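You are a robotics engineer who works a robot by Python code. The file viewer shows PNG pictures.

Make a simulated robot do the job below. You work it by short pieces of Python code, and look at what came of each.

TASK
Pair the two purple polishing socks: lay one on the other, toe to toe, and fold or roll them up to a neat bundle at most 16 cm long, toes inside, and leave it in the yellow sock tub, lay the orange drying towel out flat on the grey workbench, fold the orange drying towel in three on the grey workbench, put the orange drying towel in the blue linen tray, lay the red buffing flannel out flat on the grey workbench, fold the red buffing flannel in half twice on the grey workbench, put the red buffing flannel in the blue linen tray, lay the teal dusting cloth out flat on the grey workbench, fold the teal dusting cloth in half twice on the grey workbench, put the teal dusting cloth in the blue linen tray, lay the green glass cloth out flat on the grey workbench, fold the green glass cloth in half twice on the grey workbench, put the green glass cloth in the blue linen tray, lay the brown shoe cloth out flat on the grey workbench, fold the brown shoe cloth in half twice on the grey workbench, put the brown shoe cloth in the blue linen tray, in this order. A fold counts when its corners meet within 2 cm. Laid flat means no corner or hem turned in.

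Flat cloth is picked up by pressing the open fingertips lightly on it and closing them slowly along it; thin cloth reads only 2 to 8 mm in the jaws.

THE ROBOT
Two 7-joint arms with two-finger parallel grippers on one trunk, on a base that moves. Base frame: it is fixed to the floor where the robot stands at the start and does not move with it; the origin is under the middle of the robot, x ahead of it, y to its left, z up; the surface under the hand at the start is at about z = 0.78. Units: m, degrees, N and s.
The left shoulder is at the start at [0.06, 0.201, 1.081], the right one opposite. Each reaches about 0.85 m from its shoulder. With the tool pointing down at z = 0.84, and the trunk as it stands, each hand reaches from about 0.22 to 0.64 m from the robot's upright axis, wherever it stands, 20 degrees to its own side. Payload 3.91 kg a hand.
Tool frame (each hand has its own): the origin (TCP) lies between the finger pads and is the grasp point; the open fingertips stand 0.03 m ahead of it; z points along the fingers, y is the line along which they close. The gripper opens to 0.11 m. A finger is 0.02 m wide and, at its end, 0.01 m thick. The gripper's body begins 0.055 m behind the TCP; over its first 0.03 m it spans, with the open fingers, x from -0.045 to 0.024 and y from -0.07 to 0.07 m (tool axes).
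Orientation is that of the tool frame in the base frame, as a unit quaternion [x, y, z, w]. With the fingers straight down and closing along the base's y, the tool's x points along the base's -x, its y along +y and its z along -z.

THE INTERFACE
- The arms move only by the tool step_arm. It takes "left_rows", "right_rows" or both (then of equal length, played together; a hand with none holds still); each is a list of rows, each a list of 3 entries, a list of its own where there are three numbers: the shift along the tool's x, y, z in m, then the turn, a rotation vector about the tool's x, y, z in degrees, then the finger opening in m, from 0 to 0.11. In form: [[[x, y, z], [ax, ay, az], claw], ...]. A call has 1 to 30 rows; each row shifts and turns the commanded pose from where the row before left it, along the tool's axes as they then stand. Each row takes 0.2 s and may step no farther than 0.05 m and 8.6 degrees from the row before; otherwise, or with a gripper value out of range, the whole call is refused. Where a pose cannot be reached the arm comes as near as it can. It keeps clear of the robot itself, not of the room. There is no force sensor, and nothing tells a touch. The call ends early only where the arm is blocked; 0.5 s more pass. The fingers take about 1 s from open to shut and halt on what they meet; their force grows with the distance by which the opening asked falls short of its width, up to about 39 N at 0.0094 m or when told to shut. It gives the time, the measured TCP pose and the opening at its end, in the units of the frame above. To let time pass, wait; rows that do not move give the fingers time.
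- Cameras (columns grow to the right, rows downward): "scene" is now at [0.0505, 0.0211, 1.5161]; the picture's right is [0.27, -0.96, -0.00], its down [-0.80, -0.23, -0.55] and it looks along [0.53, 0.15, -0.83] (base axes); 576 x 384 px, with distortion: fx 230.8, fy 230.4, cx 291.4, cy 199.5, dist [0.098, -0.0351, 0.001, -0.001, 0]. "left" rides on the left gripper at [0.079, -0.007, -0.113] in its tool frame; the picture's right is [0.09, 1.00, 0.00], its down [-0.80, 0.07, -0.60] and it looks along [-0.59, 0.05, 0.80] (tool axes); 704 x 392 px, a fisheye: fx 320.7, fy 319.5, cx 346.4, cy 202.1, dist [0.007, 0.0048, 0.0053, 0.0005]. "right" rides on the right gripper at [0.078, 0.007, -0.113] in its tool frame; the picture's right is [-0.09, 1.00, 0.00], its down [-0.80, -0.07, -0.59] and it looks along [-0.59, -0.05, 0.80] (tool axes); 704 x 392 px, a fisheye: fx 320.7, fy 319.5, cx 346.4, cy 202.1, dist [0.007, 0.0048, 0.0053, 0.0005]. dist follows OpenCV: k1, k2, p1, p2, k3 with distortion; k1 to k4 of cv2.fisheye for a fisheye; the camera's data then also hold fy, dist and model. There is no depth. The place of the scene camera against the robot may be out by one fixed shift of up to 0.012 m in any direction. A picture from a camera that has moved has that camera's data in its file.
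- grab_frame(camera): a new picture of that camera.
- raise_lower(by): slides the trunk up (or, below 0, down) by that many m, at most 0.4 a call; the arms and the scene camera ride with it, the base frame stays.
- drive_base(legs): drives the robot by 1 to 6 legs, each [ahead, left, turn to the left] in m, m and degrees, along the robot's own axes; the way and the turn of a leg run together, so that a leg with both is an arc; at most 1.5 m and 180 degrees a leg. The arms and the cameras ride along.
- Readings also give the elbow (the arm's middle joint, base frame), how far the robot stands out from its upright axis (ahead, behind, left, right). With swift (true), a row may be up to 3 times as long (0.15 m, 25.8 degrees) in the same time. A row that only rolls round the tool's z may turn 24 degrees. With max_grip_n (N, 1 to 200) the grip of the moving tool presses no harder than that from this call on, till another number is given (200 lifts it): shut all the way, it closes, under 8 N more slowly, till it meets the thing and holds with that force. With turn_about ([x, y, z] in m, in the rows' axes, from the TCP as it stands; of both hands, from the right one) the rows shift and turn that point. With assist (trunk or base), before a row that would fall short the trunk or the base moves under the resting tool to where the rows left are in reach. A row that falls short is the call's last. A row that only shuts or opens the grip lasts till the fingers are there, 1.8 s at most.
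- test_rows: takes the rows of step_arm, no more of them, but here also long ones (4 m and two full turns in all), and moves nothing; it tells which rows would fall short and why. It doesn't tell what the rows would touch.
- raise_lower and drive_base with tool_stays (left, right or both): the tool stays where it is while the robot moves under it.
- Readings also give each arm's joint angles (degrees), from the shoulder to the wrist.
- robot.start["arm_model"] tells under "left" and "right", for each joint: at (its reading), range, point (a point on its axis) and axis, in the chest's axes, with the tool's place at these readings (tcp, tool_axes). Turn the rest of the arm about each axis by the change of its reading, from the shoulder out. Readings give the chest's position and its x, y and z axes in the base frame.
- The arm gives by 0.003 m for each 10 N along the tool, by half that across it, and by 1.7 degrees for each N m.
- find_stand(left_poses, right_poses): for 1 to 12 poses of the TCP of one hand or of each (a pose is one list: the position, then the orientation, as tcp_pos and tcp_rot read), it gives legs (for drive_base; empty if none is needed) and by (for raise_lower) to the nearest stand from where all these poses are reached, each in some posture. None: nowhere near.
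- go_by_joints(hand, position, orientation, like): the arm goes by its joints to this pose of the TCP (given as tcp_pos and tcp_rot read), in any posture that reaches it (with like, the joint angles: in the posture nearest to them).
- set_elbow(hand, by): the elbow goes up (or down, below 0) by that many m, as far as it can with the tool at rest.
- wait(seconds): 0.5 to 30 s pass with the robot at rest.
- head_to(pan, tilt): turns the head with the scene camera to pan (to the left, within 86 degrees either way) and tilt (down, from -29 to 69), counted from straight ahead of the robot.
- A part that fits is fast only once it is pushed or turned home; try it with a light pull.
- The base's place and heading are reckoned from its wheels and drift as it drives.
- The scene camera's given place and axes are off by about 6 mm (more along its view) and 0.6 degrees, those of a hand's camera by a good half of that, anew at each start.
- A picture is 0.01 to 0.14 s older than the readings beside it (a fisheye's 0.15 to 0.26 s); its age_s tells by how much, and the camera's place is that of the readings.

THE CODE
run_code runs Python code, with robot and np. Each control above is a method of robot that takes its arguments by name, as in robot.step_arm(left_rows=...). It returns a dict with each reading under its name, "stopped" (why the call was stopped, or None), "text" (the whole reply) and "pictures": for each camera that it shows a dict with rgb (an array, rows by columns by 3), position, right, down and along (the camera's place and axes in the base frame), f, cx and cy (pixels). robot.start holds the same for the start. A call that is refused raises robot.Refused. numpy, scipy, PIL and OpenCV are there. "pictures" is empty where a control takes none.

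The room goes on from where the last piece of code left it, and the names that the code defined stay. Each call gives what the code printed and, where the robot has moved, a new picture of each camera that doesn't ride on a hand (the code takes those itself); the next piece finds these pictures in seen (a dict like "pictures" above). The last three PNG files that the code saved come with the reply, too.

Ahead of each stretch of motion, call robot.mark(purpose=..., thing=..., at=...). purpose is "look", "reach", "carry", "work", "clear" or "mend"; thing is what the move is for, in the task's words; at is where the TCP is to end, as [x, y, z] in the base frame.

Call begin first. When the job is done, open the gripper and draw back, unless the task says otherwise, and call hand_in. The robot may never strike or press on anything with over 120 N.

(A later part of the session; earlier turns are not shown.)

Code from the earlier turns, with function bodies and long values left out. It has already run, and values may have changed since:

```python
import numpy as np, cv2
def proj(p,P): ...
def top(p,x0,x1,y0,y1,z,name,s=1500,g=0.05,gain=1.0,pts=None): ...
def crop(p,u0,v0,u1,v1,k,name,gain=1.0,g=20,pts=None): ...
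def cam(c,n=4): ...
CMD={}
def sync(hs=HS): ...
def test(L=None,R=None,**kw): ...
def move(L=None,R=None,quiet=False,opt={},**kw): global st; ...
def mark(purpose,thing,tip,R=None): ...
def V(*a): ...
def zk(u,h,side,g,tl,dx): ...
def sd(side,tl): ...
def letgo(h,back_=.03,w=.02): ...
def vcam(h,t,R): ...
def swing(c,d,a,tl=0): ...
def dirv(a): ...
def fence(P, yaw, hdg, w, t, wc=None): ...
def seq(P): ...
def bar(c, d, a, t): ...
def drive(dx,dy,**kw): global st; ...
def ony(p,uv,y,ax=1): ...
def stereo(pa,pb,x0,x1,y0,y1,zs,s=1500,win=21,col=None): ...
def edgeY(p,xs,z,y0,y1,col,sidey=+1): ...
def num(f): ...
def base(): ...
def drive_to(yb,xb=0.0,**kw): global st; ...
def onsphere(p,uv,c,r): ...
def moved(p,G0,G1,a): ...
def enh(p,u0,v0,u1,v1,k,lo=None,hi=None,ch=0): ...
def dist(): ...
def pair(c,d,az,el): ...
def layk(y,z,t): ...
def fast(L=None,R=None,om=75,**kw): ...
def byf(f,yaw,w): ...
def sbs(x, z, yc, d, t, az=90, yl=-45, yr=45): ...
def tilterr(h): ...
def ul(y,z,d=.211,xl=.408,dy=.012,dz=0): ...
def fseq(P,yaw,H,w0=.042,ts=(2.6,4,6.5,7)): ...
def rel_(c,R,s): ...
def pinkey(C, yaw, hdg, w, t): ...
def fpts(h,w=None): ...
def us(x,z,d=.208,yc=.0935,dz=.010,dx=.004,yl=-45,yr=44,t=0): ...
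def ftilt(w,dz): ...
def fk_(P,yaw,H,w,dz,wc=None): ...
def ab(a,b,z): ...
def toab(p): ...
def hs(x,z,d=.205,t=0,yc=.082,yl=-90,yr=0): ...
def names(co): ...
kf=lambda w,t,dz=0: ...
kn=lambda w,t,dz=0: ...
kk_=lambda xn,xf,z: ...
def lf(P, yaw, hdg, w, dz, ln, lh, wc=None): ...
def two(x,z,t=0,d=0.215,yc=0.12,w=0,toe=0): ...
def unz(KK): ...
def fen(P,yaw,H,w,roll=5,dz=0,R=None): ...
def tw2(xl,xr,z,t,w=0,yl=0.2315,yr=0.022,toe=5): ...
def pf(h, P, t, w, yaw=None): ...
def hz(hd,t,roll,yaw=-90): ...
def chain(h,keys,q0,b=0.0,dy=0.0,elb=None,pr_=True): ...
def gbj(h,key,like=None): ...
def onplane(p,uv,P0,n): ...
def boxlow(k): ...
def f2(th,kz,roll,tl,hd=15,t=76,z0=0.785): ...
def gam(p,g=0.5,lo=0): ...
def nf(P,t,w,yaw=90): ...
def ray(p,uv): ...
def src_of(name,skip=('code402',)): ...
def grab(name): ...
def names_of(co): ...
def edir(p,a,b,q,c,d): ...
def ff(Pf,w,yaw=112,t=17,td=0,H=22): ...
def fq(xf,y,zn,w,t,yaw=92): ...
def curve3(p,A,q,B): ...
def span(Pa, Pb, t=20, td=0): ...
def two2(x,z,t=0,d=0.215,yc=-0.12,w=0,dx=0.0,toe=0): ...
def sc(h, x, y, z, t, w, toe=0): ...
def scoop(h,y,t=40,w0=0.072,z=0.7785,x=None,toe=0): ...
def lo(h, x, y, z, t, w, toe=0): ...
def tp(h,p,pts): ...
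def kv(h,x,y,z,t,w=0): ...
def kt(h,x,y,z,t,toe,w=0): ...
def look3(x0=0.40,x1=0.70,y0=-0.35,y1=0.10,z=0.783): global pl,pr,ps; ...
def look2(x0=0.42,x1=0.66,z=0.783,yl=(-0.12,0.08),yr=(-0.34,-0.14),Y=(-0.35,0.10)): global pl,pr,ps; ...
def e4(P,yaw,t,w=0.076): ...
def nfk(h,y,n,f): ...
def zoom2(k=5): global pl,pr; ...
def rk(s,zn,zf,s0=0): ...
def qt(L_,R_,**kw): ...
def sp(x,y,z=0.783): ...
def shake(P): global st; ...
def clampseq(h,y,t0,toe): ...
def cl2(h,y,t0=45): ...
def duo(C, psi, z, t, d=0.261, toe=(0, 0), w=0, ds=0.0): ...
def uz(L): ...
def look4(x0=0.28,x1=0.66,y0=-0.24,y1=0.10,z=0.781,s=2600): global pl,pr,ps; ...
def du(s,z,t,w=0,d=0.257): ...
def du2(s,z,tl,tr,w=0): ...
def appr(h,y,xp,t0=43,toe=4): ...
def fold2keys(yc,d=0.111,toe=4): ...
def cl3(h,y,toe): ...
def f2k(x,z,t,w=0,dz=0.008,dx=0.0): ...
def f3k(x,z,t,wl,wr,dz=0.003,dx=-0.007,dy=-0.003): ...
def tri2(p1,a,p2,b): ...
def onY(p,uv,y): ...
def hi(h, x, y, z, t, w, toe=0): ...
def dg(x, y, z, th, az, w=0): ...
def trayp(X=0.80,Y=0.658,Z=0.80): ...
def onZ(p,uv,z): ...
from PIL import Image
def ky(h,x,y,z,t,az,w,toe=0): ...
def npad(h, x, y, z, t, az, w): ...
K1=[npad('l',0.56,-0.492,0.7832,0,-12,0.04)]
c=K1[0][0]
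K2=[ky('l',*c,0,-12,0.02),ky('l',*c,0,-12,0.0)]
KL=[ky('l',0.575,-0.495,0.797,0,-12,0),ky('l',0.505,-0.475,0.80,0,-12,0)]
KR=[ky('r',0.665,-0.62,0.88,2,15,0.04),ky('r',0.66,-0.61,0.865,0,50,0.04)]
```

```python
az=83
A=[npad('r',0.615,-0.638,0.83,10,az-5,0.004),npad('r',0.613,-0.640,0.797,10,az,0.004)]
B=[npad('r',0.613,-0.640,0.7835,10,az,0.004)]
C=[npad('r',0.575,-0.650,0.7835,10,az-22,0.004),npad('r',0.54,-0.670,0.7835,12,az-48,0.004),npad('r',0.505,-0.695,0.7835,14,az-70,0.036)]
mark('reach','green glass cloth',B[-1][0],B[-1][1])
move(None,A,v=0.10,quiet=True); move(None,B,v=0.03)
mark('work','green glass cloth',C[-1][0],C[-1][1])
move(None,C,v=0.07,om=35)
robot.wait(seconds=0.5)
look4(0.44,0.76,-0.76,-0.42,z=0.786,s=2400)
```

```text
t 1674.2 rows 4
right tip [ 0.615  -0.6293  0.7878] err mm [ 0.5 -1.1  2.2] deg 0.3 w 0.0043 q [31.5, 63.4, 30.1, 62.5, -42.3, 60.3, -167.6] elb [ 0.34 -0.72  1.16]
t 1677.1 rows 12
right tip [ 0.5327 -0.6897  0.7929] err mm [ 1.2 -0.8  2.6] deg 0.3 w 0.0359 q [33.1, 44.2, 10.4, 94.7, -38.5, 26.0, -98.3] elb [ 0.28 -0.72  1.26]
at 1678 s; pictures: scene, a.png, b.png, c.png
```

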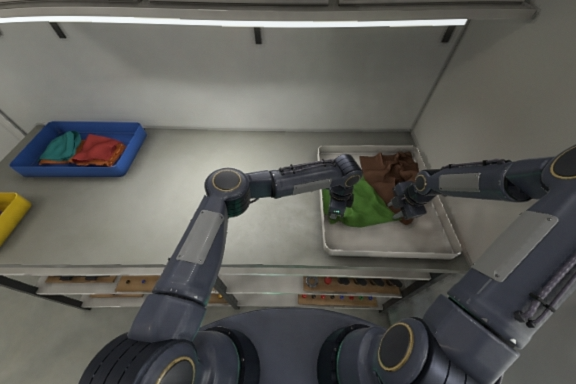

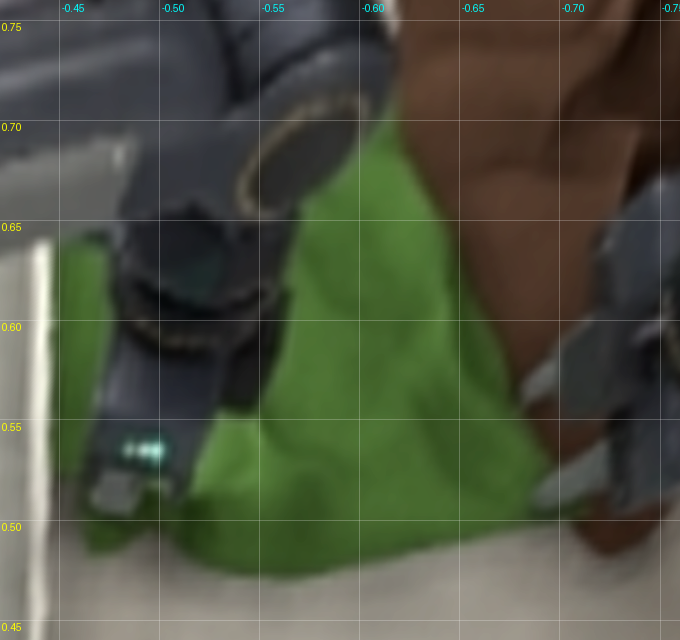

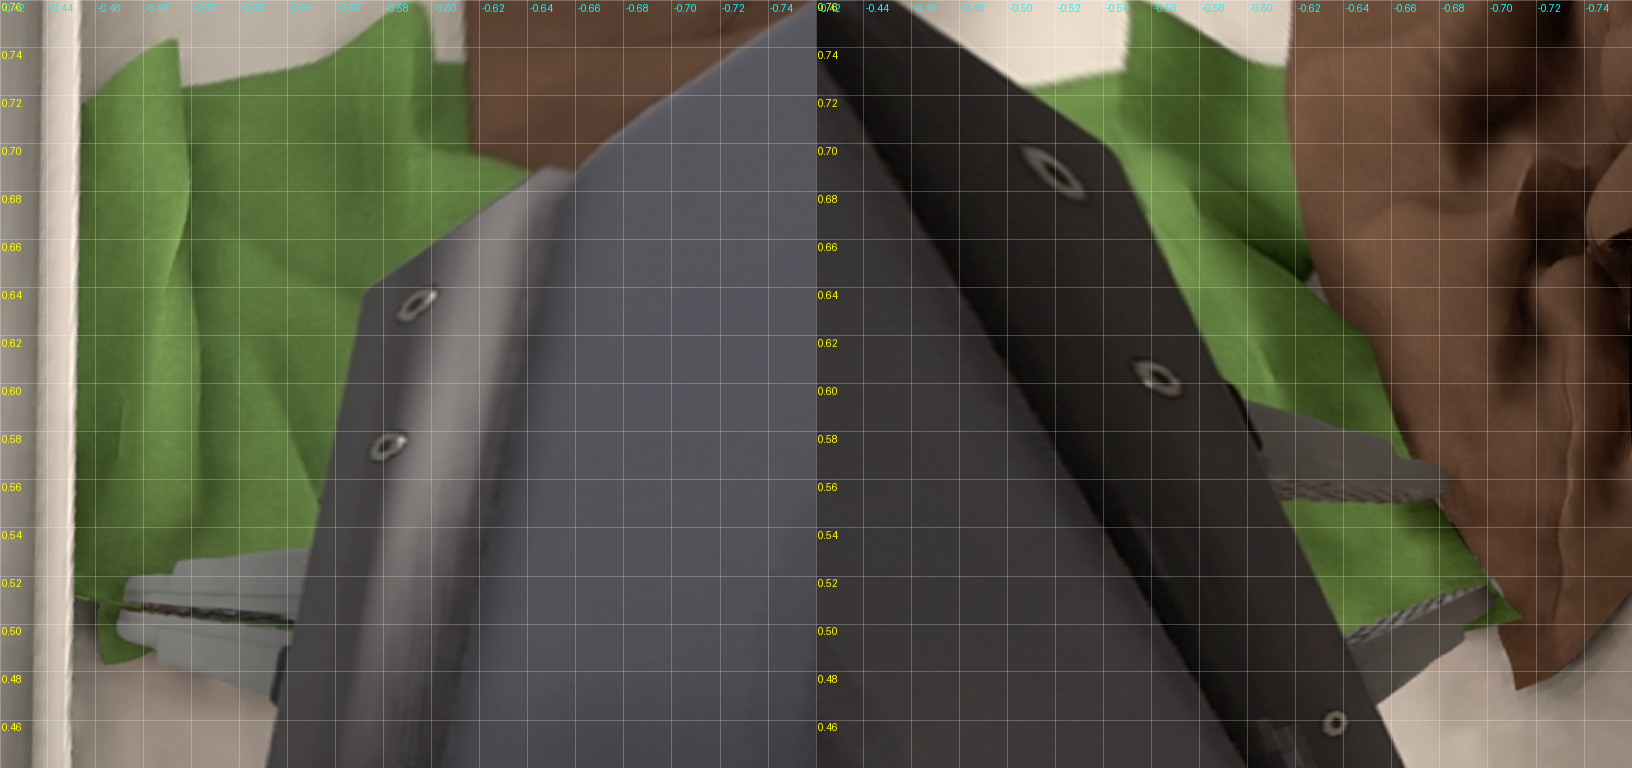

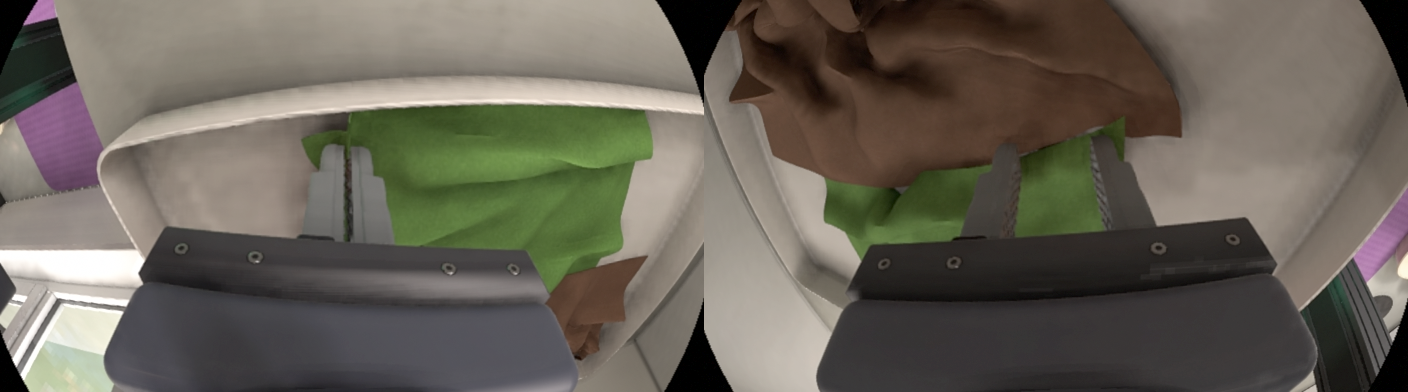

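```python
pr=cam('right',10)
crop(pr,270,90,490,230,6,'a.png',gain=1.7)
top(pr,0.46,0.60,-0.75,-0.61,0.787,'b.png',s=7000,g=0.01,gain=1.7)
```

```text
at 1678 s; pictures: a.png, b.png
```

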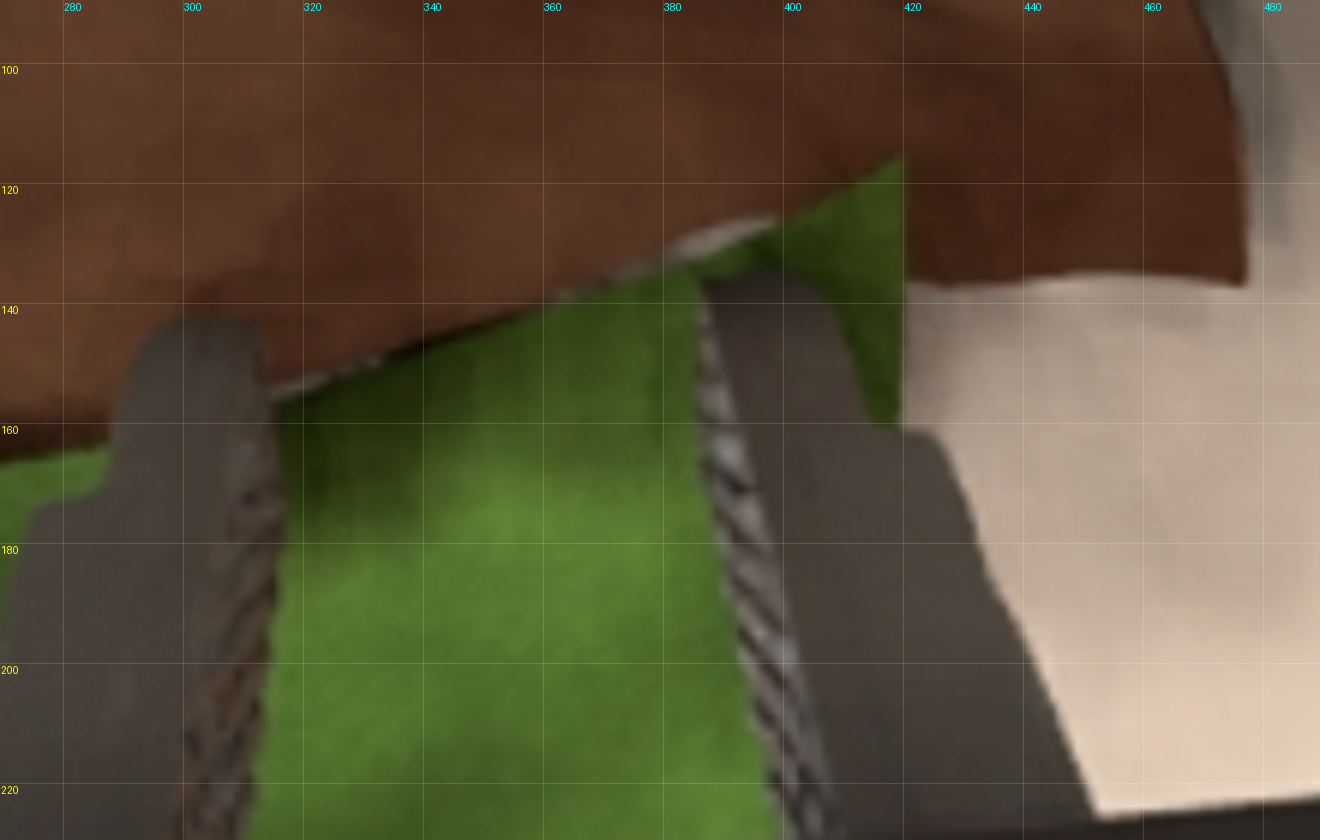

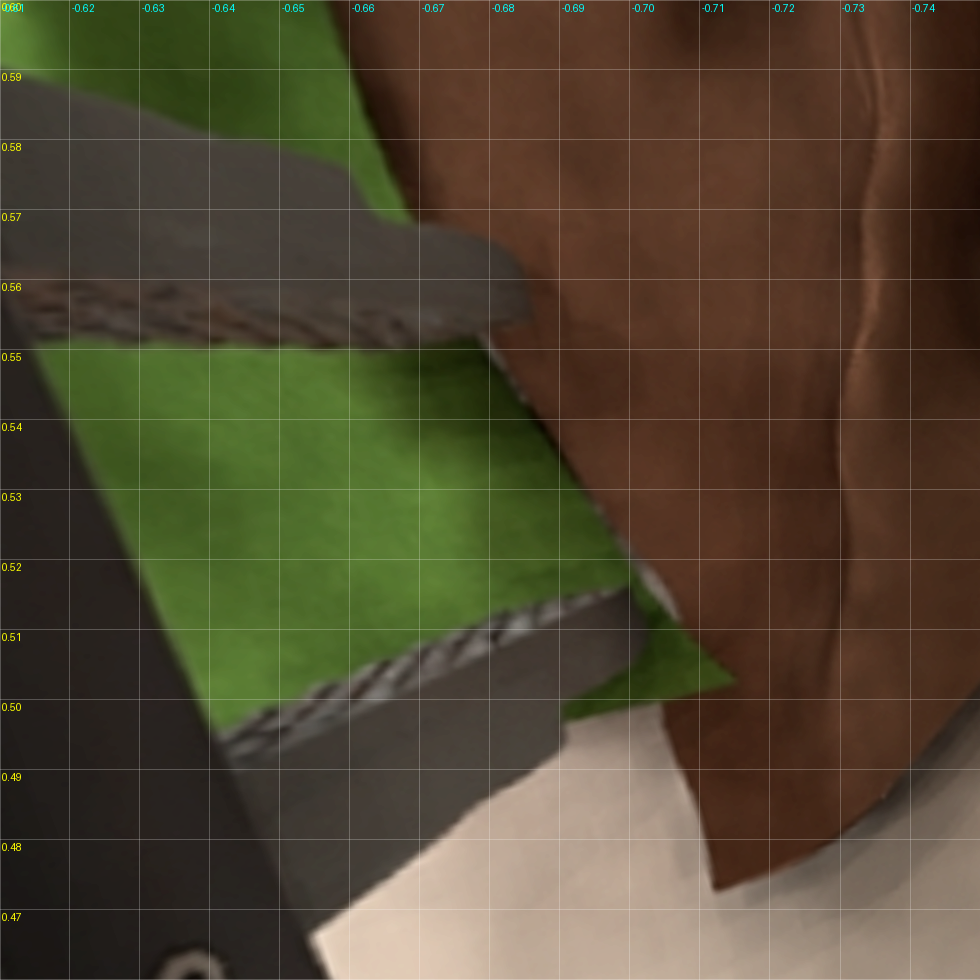

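```python
K1=[npad('r',0.505,-0.694,0.797,10,14,0.036),ky('r',0.529,-0.668,0.798,0,22,0.036)]
K2=[ky('r',0.529,-0.668,0.7832,0,22,0.036)]
K3=[ky('r',0.529,-0.668,0.7832,0,22,0.018),ky('r',0.529,-0.668,0.7832,0,22,0.0)]
if test(None,K1+K2+K3):
    mark('mend','green glass cloth',K2[-1][0],K2[-1][1])
    move(None,K1,v=0.07,quiet=True); move(None,K2,v=0.03)
    move(None,K3,T=[0.6,0.6])
    pr=cam('right',8)
    crop(pr,250,70,490,240,5,'a.png',gain=1.7)
```

```text
test 8 every row is in reach
t 1680.1 rows 4
right tip [ 0.5302 -0.6696  0.7859] err mm [ 1.2 -1.6  2.7] deg 0.3 w 0.0361 q [26.6, 49.8, 10.4, 85.6, -39.6, 44.6, -102.4] elb [ 0.31 -0.7   1.24]
t 1688.3 rows 8
right tip [ 0.531  -0.6692  0.7875] err mm [ 2.  -1.2  4.3] deg 0.1 w 0.0067 q [26.6, 49.7, 10.5, 85.4, -39.5, 45.0, -102.9] elb [ 0.31 -0.7   1.25]
at 1689 s; pictures: scene, a.png
```

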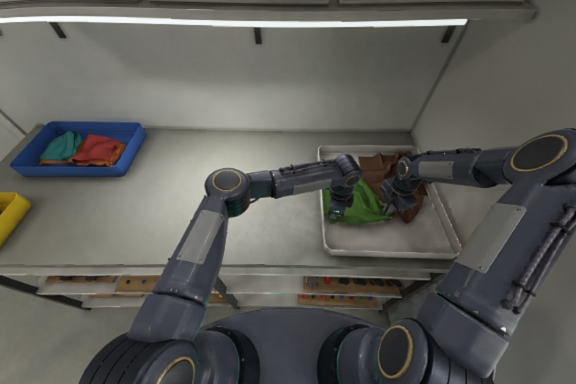

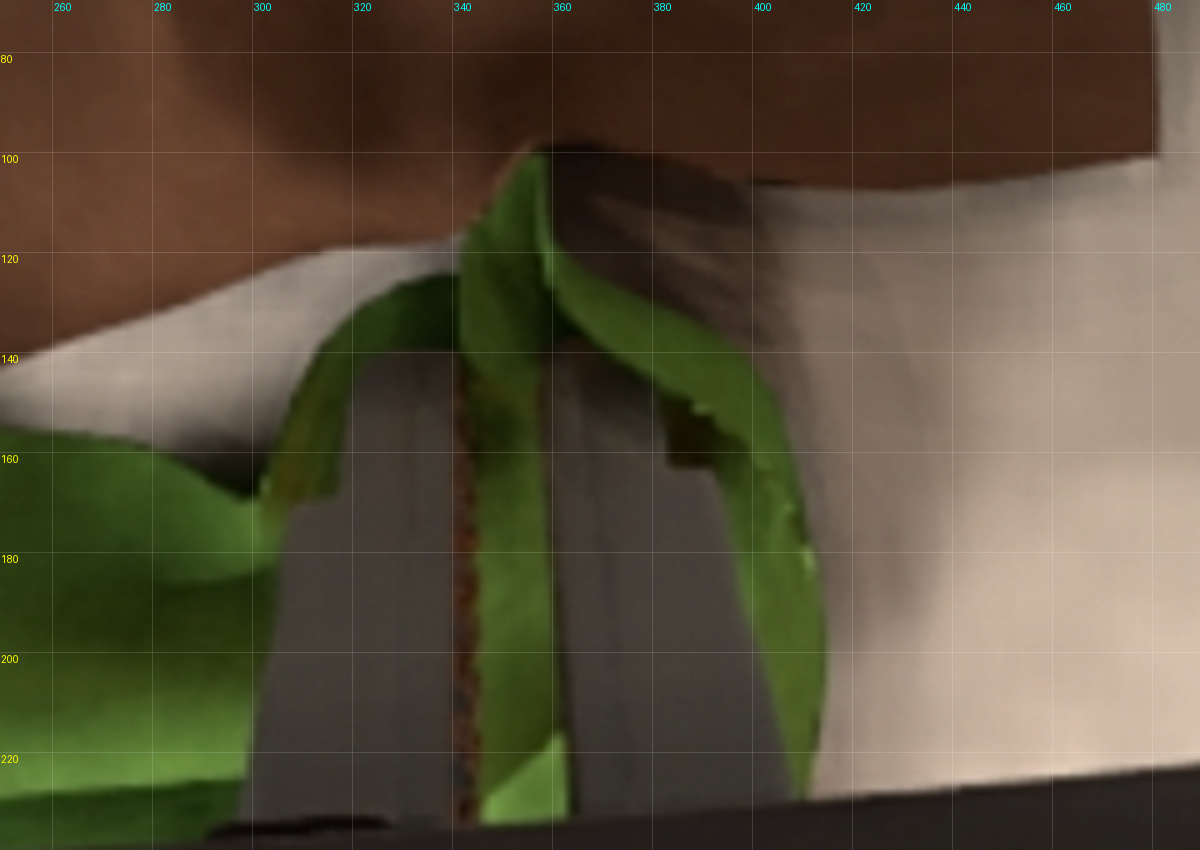

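```python
KL=[ky('l',0.507,-0.455,0.84,3,-8,0),ky('l',0.515,-0.41,0.90,8,-4,0)]
KR=[ky('r',0.525,-0.664,0.83,3,16,0),ky('r',0.517,-0.632,0.90,8,6,0)]
if test(KL,KR):
    mark('carry','green glass cloth',KL[-1][0],KL[-1][1])
    move(KL,KR,v=0.10)
    look4(0.42,0.80,-0.80,-0.36,z=0.786,s=2000)
```

```text
test 5 every row is in reach
t 1690.6 rows 8
left tip [ 0.5143 -0.4113  0.8992] err mm [-0.7 -1.3 -0.8] deg 0.2 w 0.0018 q [-1.8, 80.0, 67.0, 78.5, -87.3, 86.8, -18.3] elb [ 0.4  -0.11  1.14]
right tip [ 0.5192 -0.6338  0.8999] err mm [ 2.2 -1.8 -0.1] deg 0.3 w 0.0018 q [20.5, 31.3, 10.7, 97.9, -33.6, 44.0, -85.3] elb [ 0.24 -0.68  1.33]
at 1691 s; pictures: scene, a.png, b.png, c.png
```

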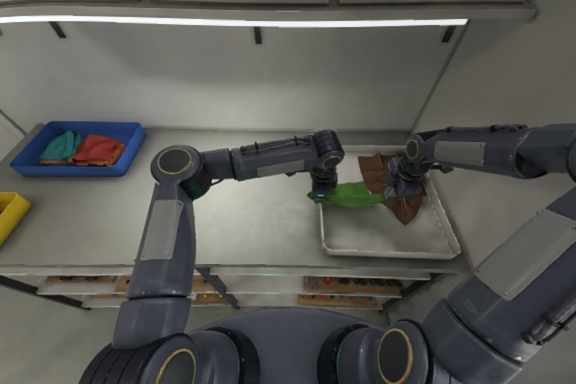

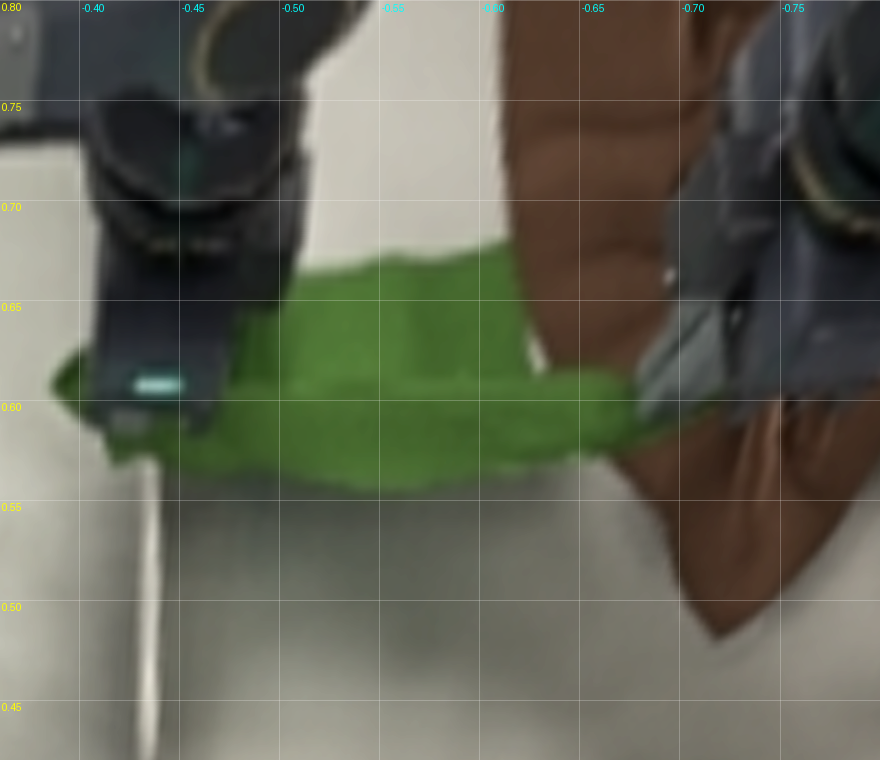

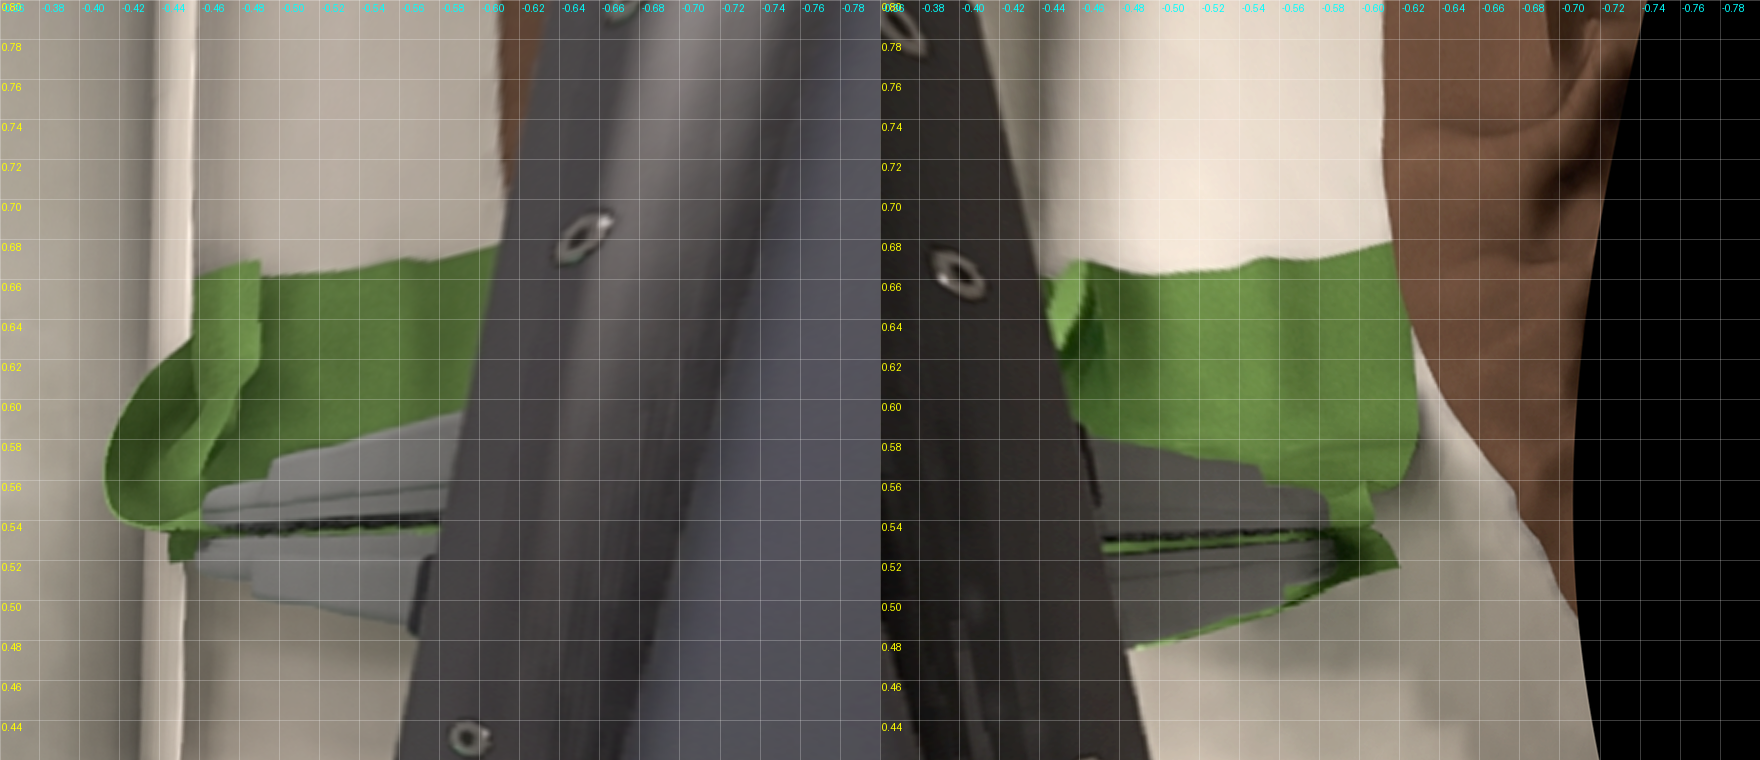

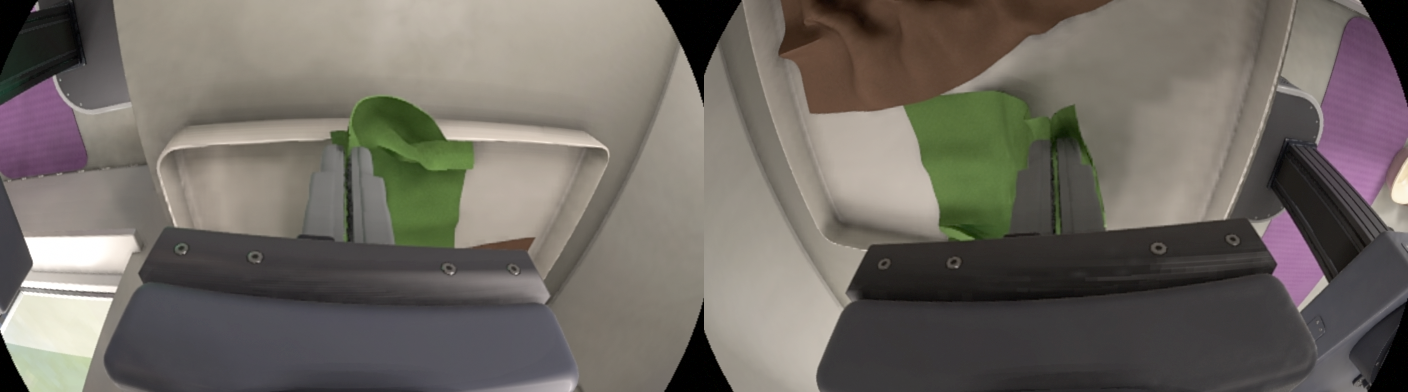

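```python
def pair(x,yc,z,t,d,wl=0,wr=0,toe=0,dxr=0,dzr=0):
    return [kt('l',x,yc+d/2,z,t,toe,wl),kt('r',x+dxr,yc-d/2,z+dzr,t,toe,wr)]
L=[pair(0.54,-0.50,1.0,15,0.228),pair(0.60,-0.44,1.07,24,0.235),pair(0.70,-0.36,1.075,33,0.24),pair(0.76,-0.325,1.07,38,0.24)]
KL,KR=uz(L)
if test(KL,KR):
    mark('carry','green glass cloth',KL[-1][0],KL[-1][1])
    move(KL,KR,v=0.14)
    r=drive_to(-0.1235,xb=-0.093); sync()
    robot.wait(seconds=1.0)
    ps=cam('scene',8); pl=cam('left',6); pr=cam('right',6)
    u,v=np.ravel(proj(ps,V(0.66,-0.12,0.95))); crop(ps,int(u)-70,int(v)-60,int(u)+70,int(v)+55,8,'a.png',gain=1.3)
    Image.fromarray(np.hstack([pl['rgb'],pr['rgb']]).astype(np.uint8)).save('c.png')
```

```text
test 12 every row is in reach
t 1694.6 rows 17
left tip [ 0.7598 -0.2092  1.0693] err mm [-0.2 -4.2 -0.7] deg 0.5 w 0.0018 q [9.8, 66.7, 72.2, 54.3, -99.5, 72.7, -51.5] elb [ 0.37 -0.02  1.19]
right tip [ 0.76   -0.4399  1.0734] err mm [-0.   5.1  3.4] deg 1.0 w 0.0018 q [-8.1, 48.4, 11.3, 56.7, -45.3, 47.7, -59.9] elb [ 0.33 -0.57  1.3 ]
stopped None t 1696.7 base [-0.0952 -0.1256  1.1   ]
left tip [ 0.6571 -0.0056  1.0693] err mm [-0.2 -4.2 -0.7] deg 0.5 w 0.0018 q [9.9, 66.7, 72.2, 54.3, -99.5, 72.6, -51.5] elb [0.27 0.18 1.19]
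right tip [ 0.6569 -0.2394  1.0736] err mm [-0.   5.1  3.4] deg 1.0 w 0.0018 q [-8.2, 48.3, 11.1, 56.8, -45.5, 47.6, -59.6] elb [ 0.22 -0.36  1.3 ]
at 1698 s; pictures: scene, a.png, c.png
```

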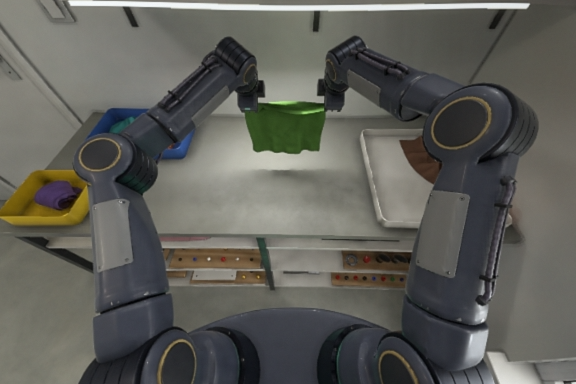

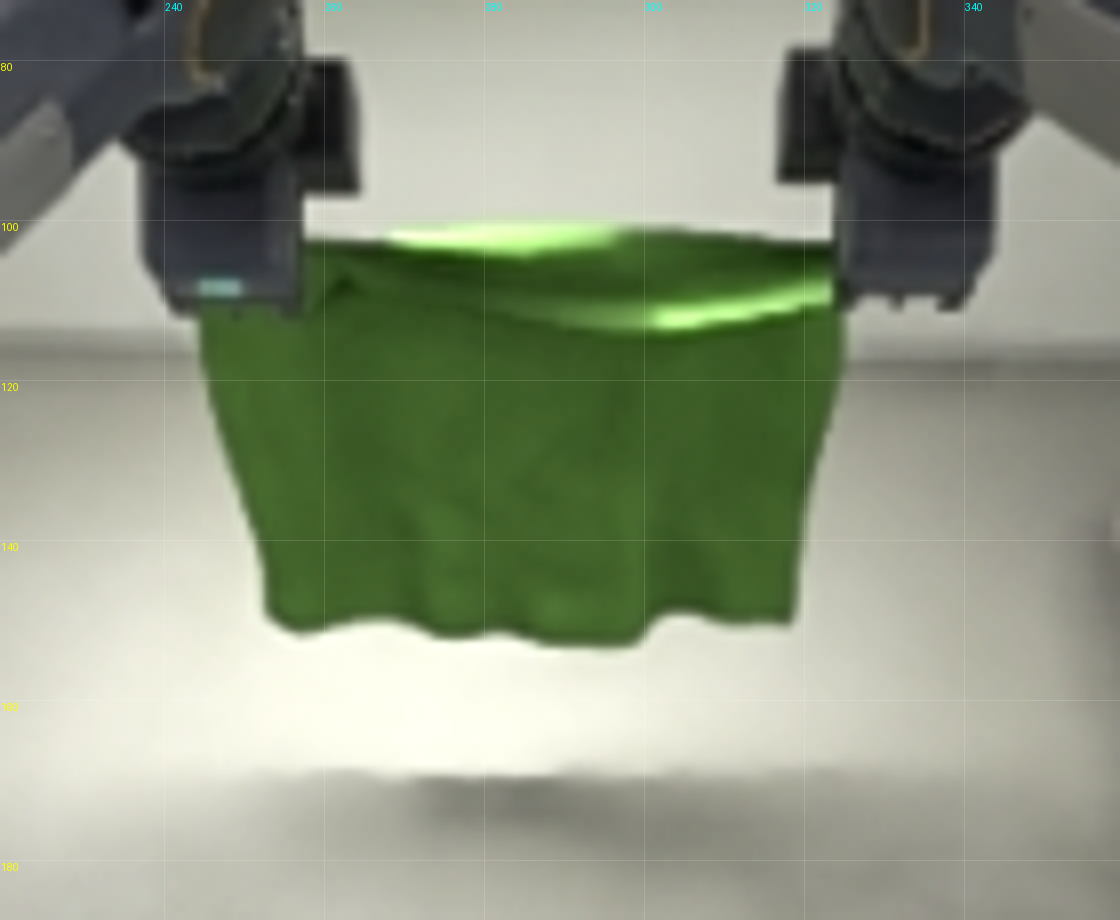

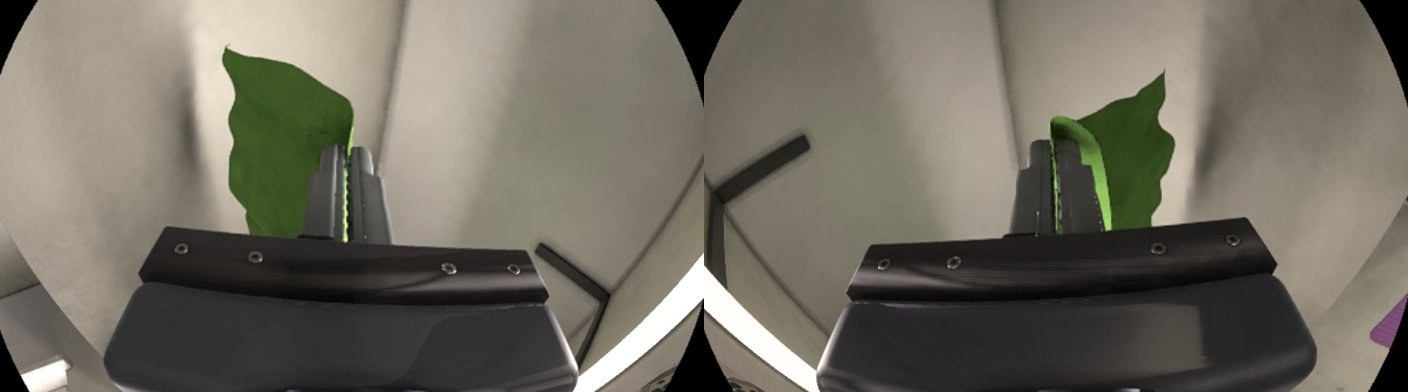

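```python
print(tri2(pl,(227,45),ps,(253,149)),tri2(pr,(460,70),ps,(318.5,150)))
print(CMD['left'][0],CMD['right'][0],base())
crop(pl,200,25,400,180,6,'a.png',gain=1.6)
crop(pr,320,50,500,200,6,'b.png',gain=1.6)
```

```text
(array([0.662 , 0.0257, 0.8747]), 0.0011) (array([ 0.6731, -0.2313,  0.8625]), 0.0021)
[ 0.6571 -0.0056  1.0693] [ 0.6569 -0.2394  1.0736] (np.float64(-0.09518845637625435), np.float64(-0.12560755460045359), 1.1000000000000014)
at 1698 s; pictures: a.png, b.png
```

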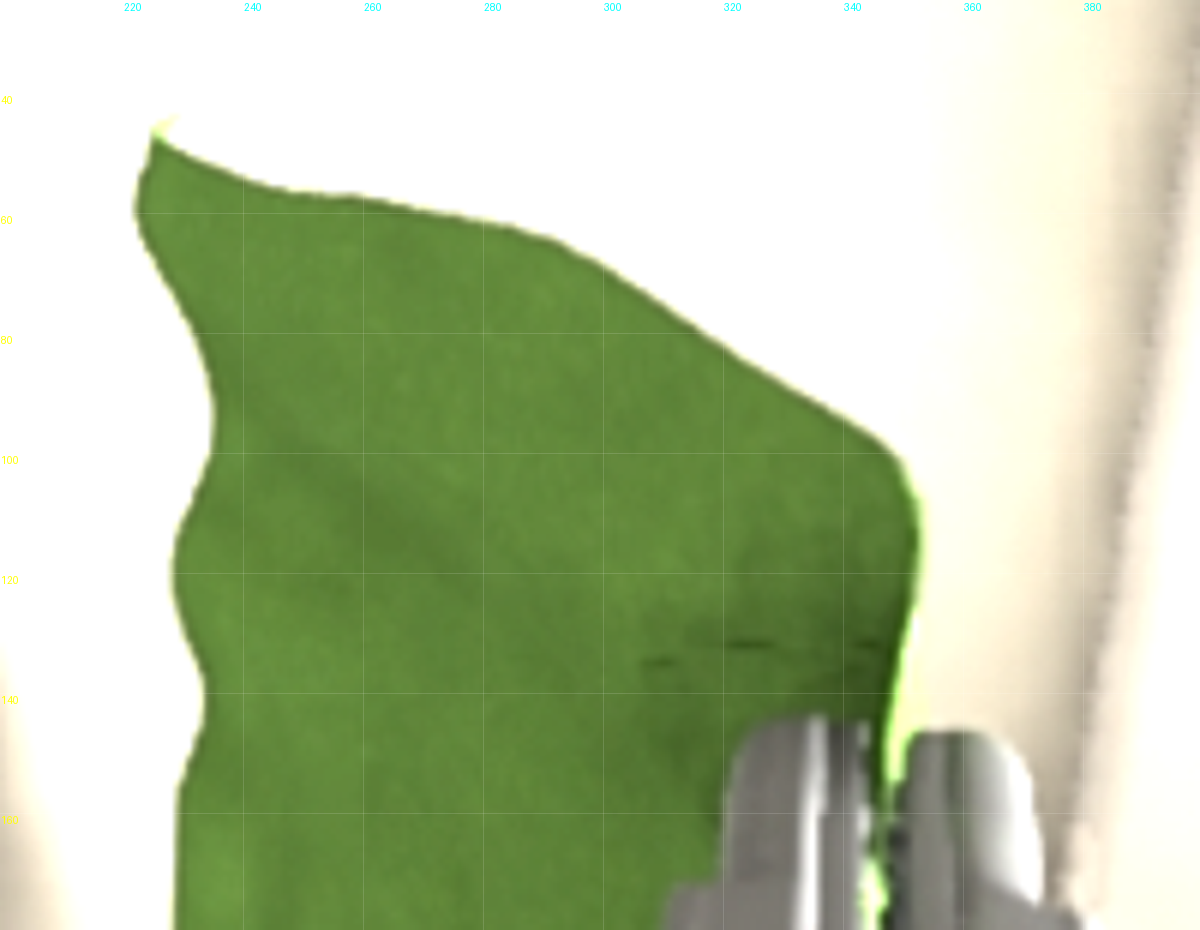

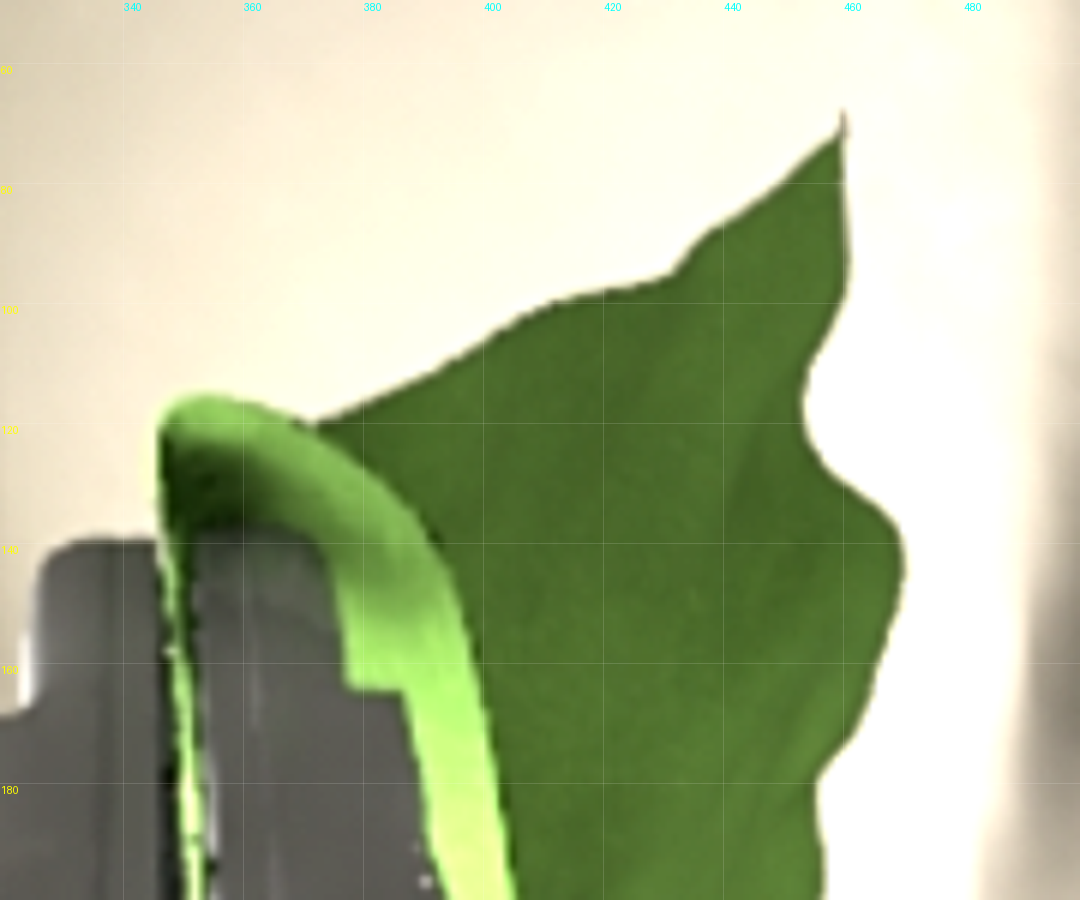

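```python
yc=-0.135
L0=[pair(0.685,-0.128,1.035,38,0.228)]
L1=[pair(0.655,yc+0.004,0.987,36,0.228),pair(0.59,yc,0.928,30,0.228),pair(0.52,yc,0.868,22,0.228),pair(0.465,yc,0.822,12,0.228),pair(0.432,yc,0.797,4,0.228),pair(0.414,yc,0.787,0,0.228)]
KL,KR=uz(L0+L1)
if test(KL,KR):
    mark('work','green glass cloth',KL[-1][0],KL[-1][1])
    a,b=uz(L0); move(a,b,v=0.06,quiet=True)
    a,b=uz(L1); move(a,b,v=0.11)
    look4(0.32,0.68,-0.30,0.06,z=0.781,s=2200)
```

```text
test 13 every row is in reach
t 1703.8 rows 19
left tip [ 0.414  -0.0207  0.7876] err mm [-0.   0.3  0.6] deg 0.4 w 0.0018 q [27.1, 80.3, 62.1, 90.2, -90.1, 79.5, -29.8] elb [0.26 0.25 1.08]
right tip [ 0.4158 -0.2467  0.7891] err mm [1.8 2.3 2.1] deg 0.5 w 0.0023 q [-0.8, 55.2, 7.2, 93.0, -41.0, 41.1, -50.4] elb [ 0.25 -0.38  1.26]
at 1704 s; pictures: scene, a.png, b.png, c.png
```

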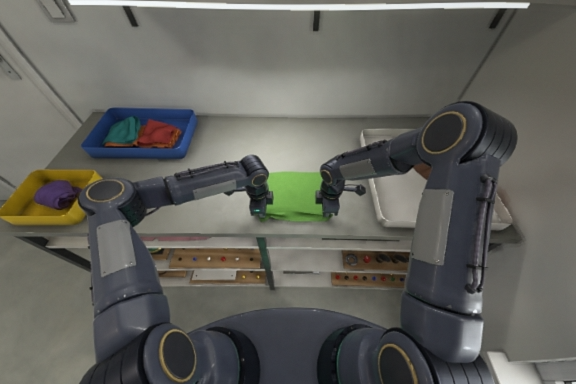

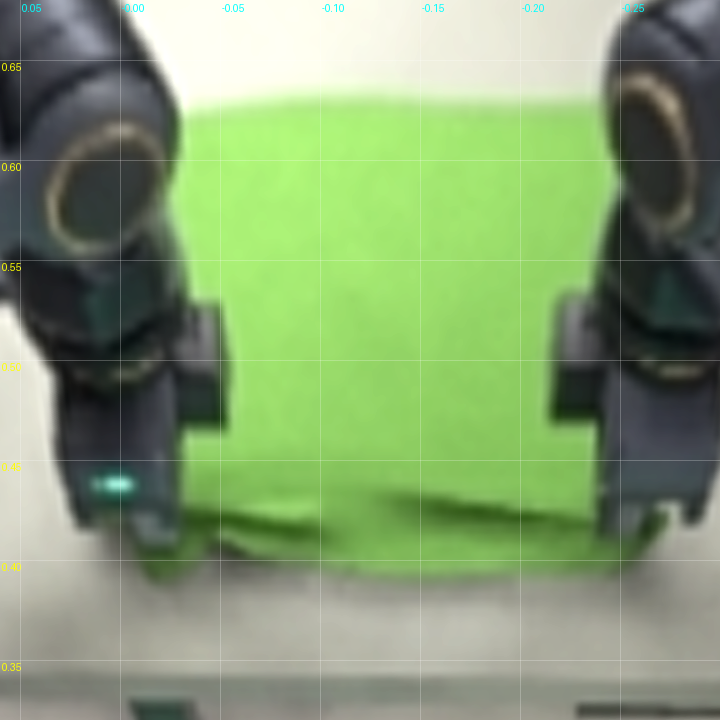

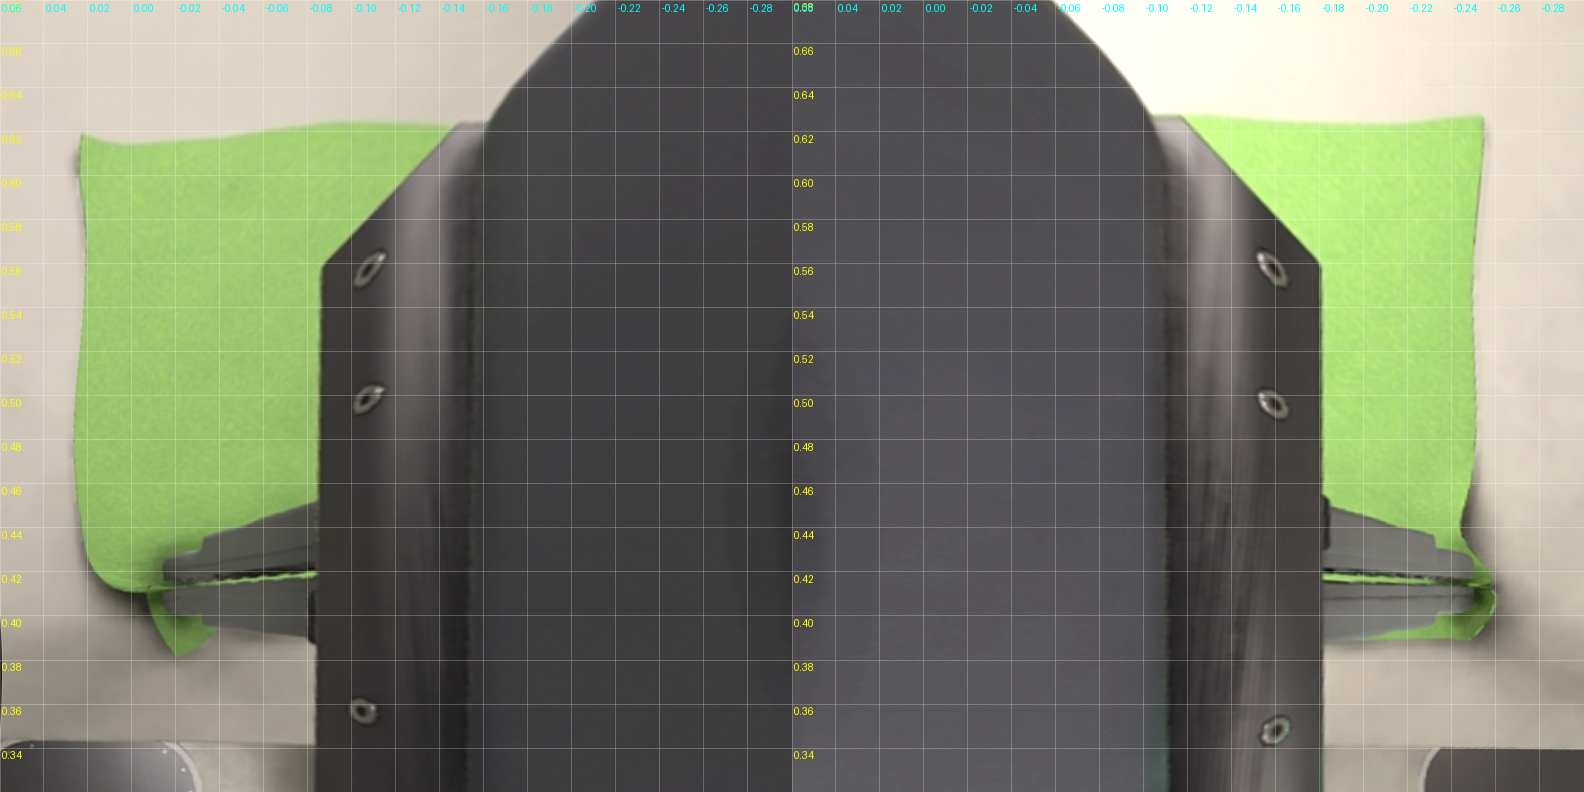

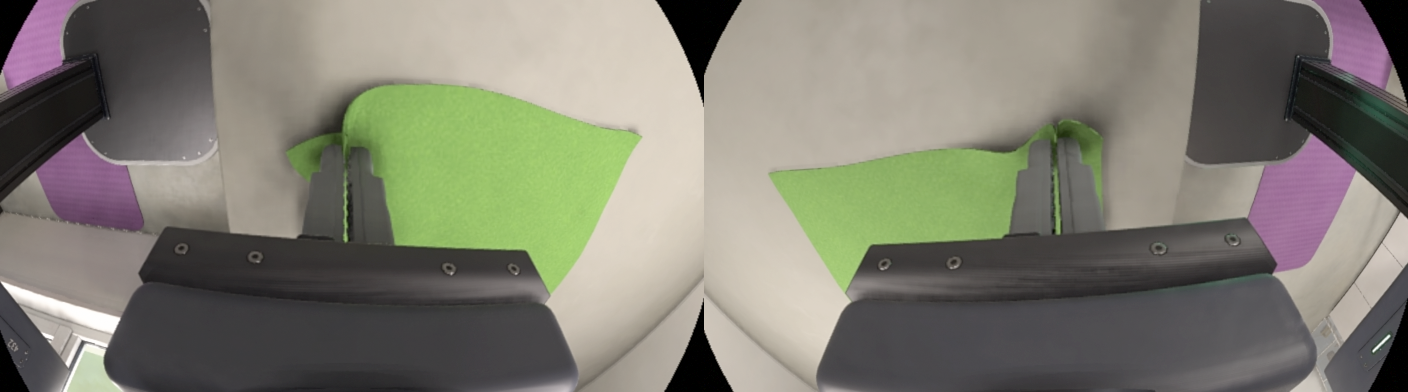

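```python
A=[[npad('l',0.402,-0.021,0.7788,6,0,0.0),npad('r',0.402,-0.249,0.7783,6,0,0.0)]]
B=[[npad('l',0.392,-0.014,0.7788,7,-5,0.012),npad('r',0.392,-0.245,0.7783,7,-3,0.012)],
   [npad('l',0.372,-0.001,0.7788,8,-15,0.034),npad('r',0.374,-0.237,0.7783,8,-8,0.032)],
   [npad('l',0.354,0.009,0.7788,8,-22,0.052),npad('r',0.355,-0.230,0.7783,8,-12,0.05)]]
C=[[npad('l',0.352,0.009,0.80,8,-20,0.052),npad('r',0.353,-0.230,0.80,8,-10,0.05)],[ky('l',0.365,0.005,0.86,16,-8,0.06),ky('r',0.365,-0.235,0.86,16,-4,0.06)]]
KL,KR=uz(A+B+C)
if test(KL,KR):
    mark('work','green glass cloth',KL[3][0],KL[3][1])
    a,b=uz(A); move(a,b,v=0.03,quiet=True)
    a,b=uz(B); move(a,b,v=0.035,om=25)
    mark('clear','green glass cloth',KL[-1][0],KL[-1][1])
    a,b=uz(C); move(a,b,v=0.10,quiet=True)
    robot.wait(seconds=0.7)
    look4(0.30,0.66,-0.30,0.06,z=0.781,s=2200)
```

```text
test 9 every row is in reach
t 1706.3 rows 6
left tip [ 0.3865 -0.0058  0.7856] err mm [-0.5 -1.5  1.8] deg 0.4 w 0.0523 q [34.3, 76.4, 60.7, 104.0, -97.1, 71.2, -44.4] elb [0.23 0.29 1.09]
right tip [ 0.3899 -0.2365  0.7844] err mm [1.  0.7 1.2] deg 0.3 w 0.0498 q [-12.8, 53.2, -5.2, 104.2, -46.1, 26.0, -25.9] elb [ 0.24 -0.33  1.29]
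at 1709 s; pictures: scene, a.png, b.png, c.png
```

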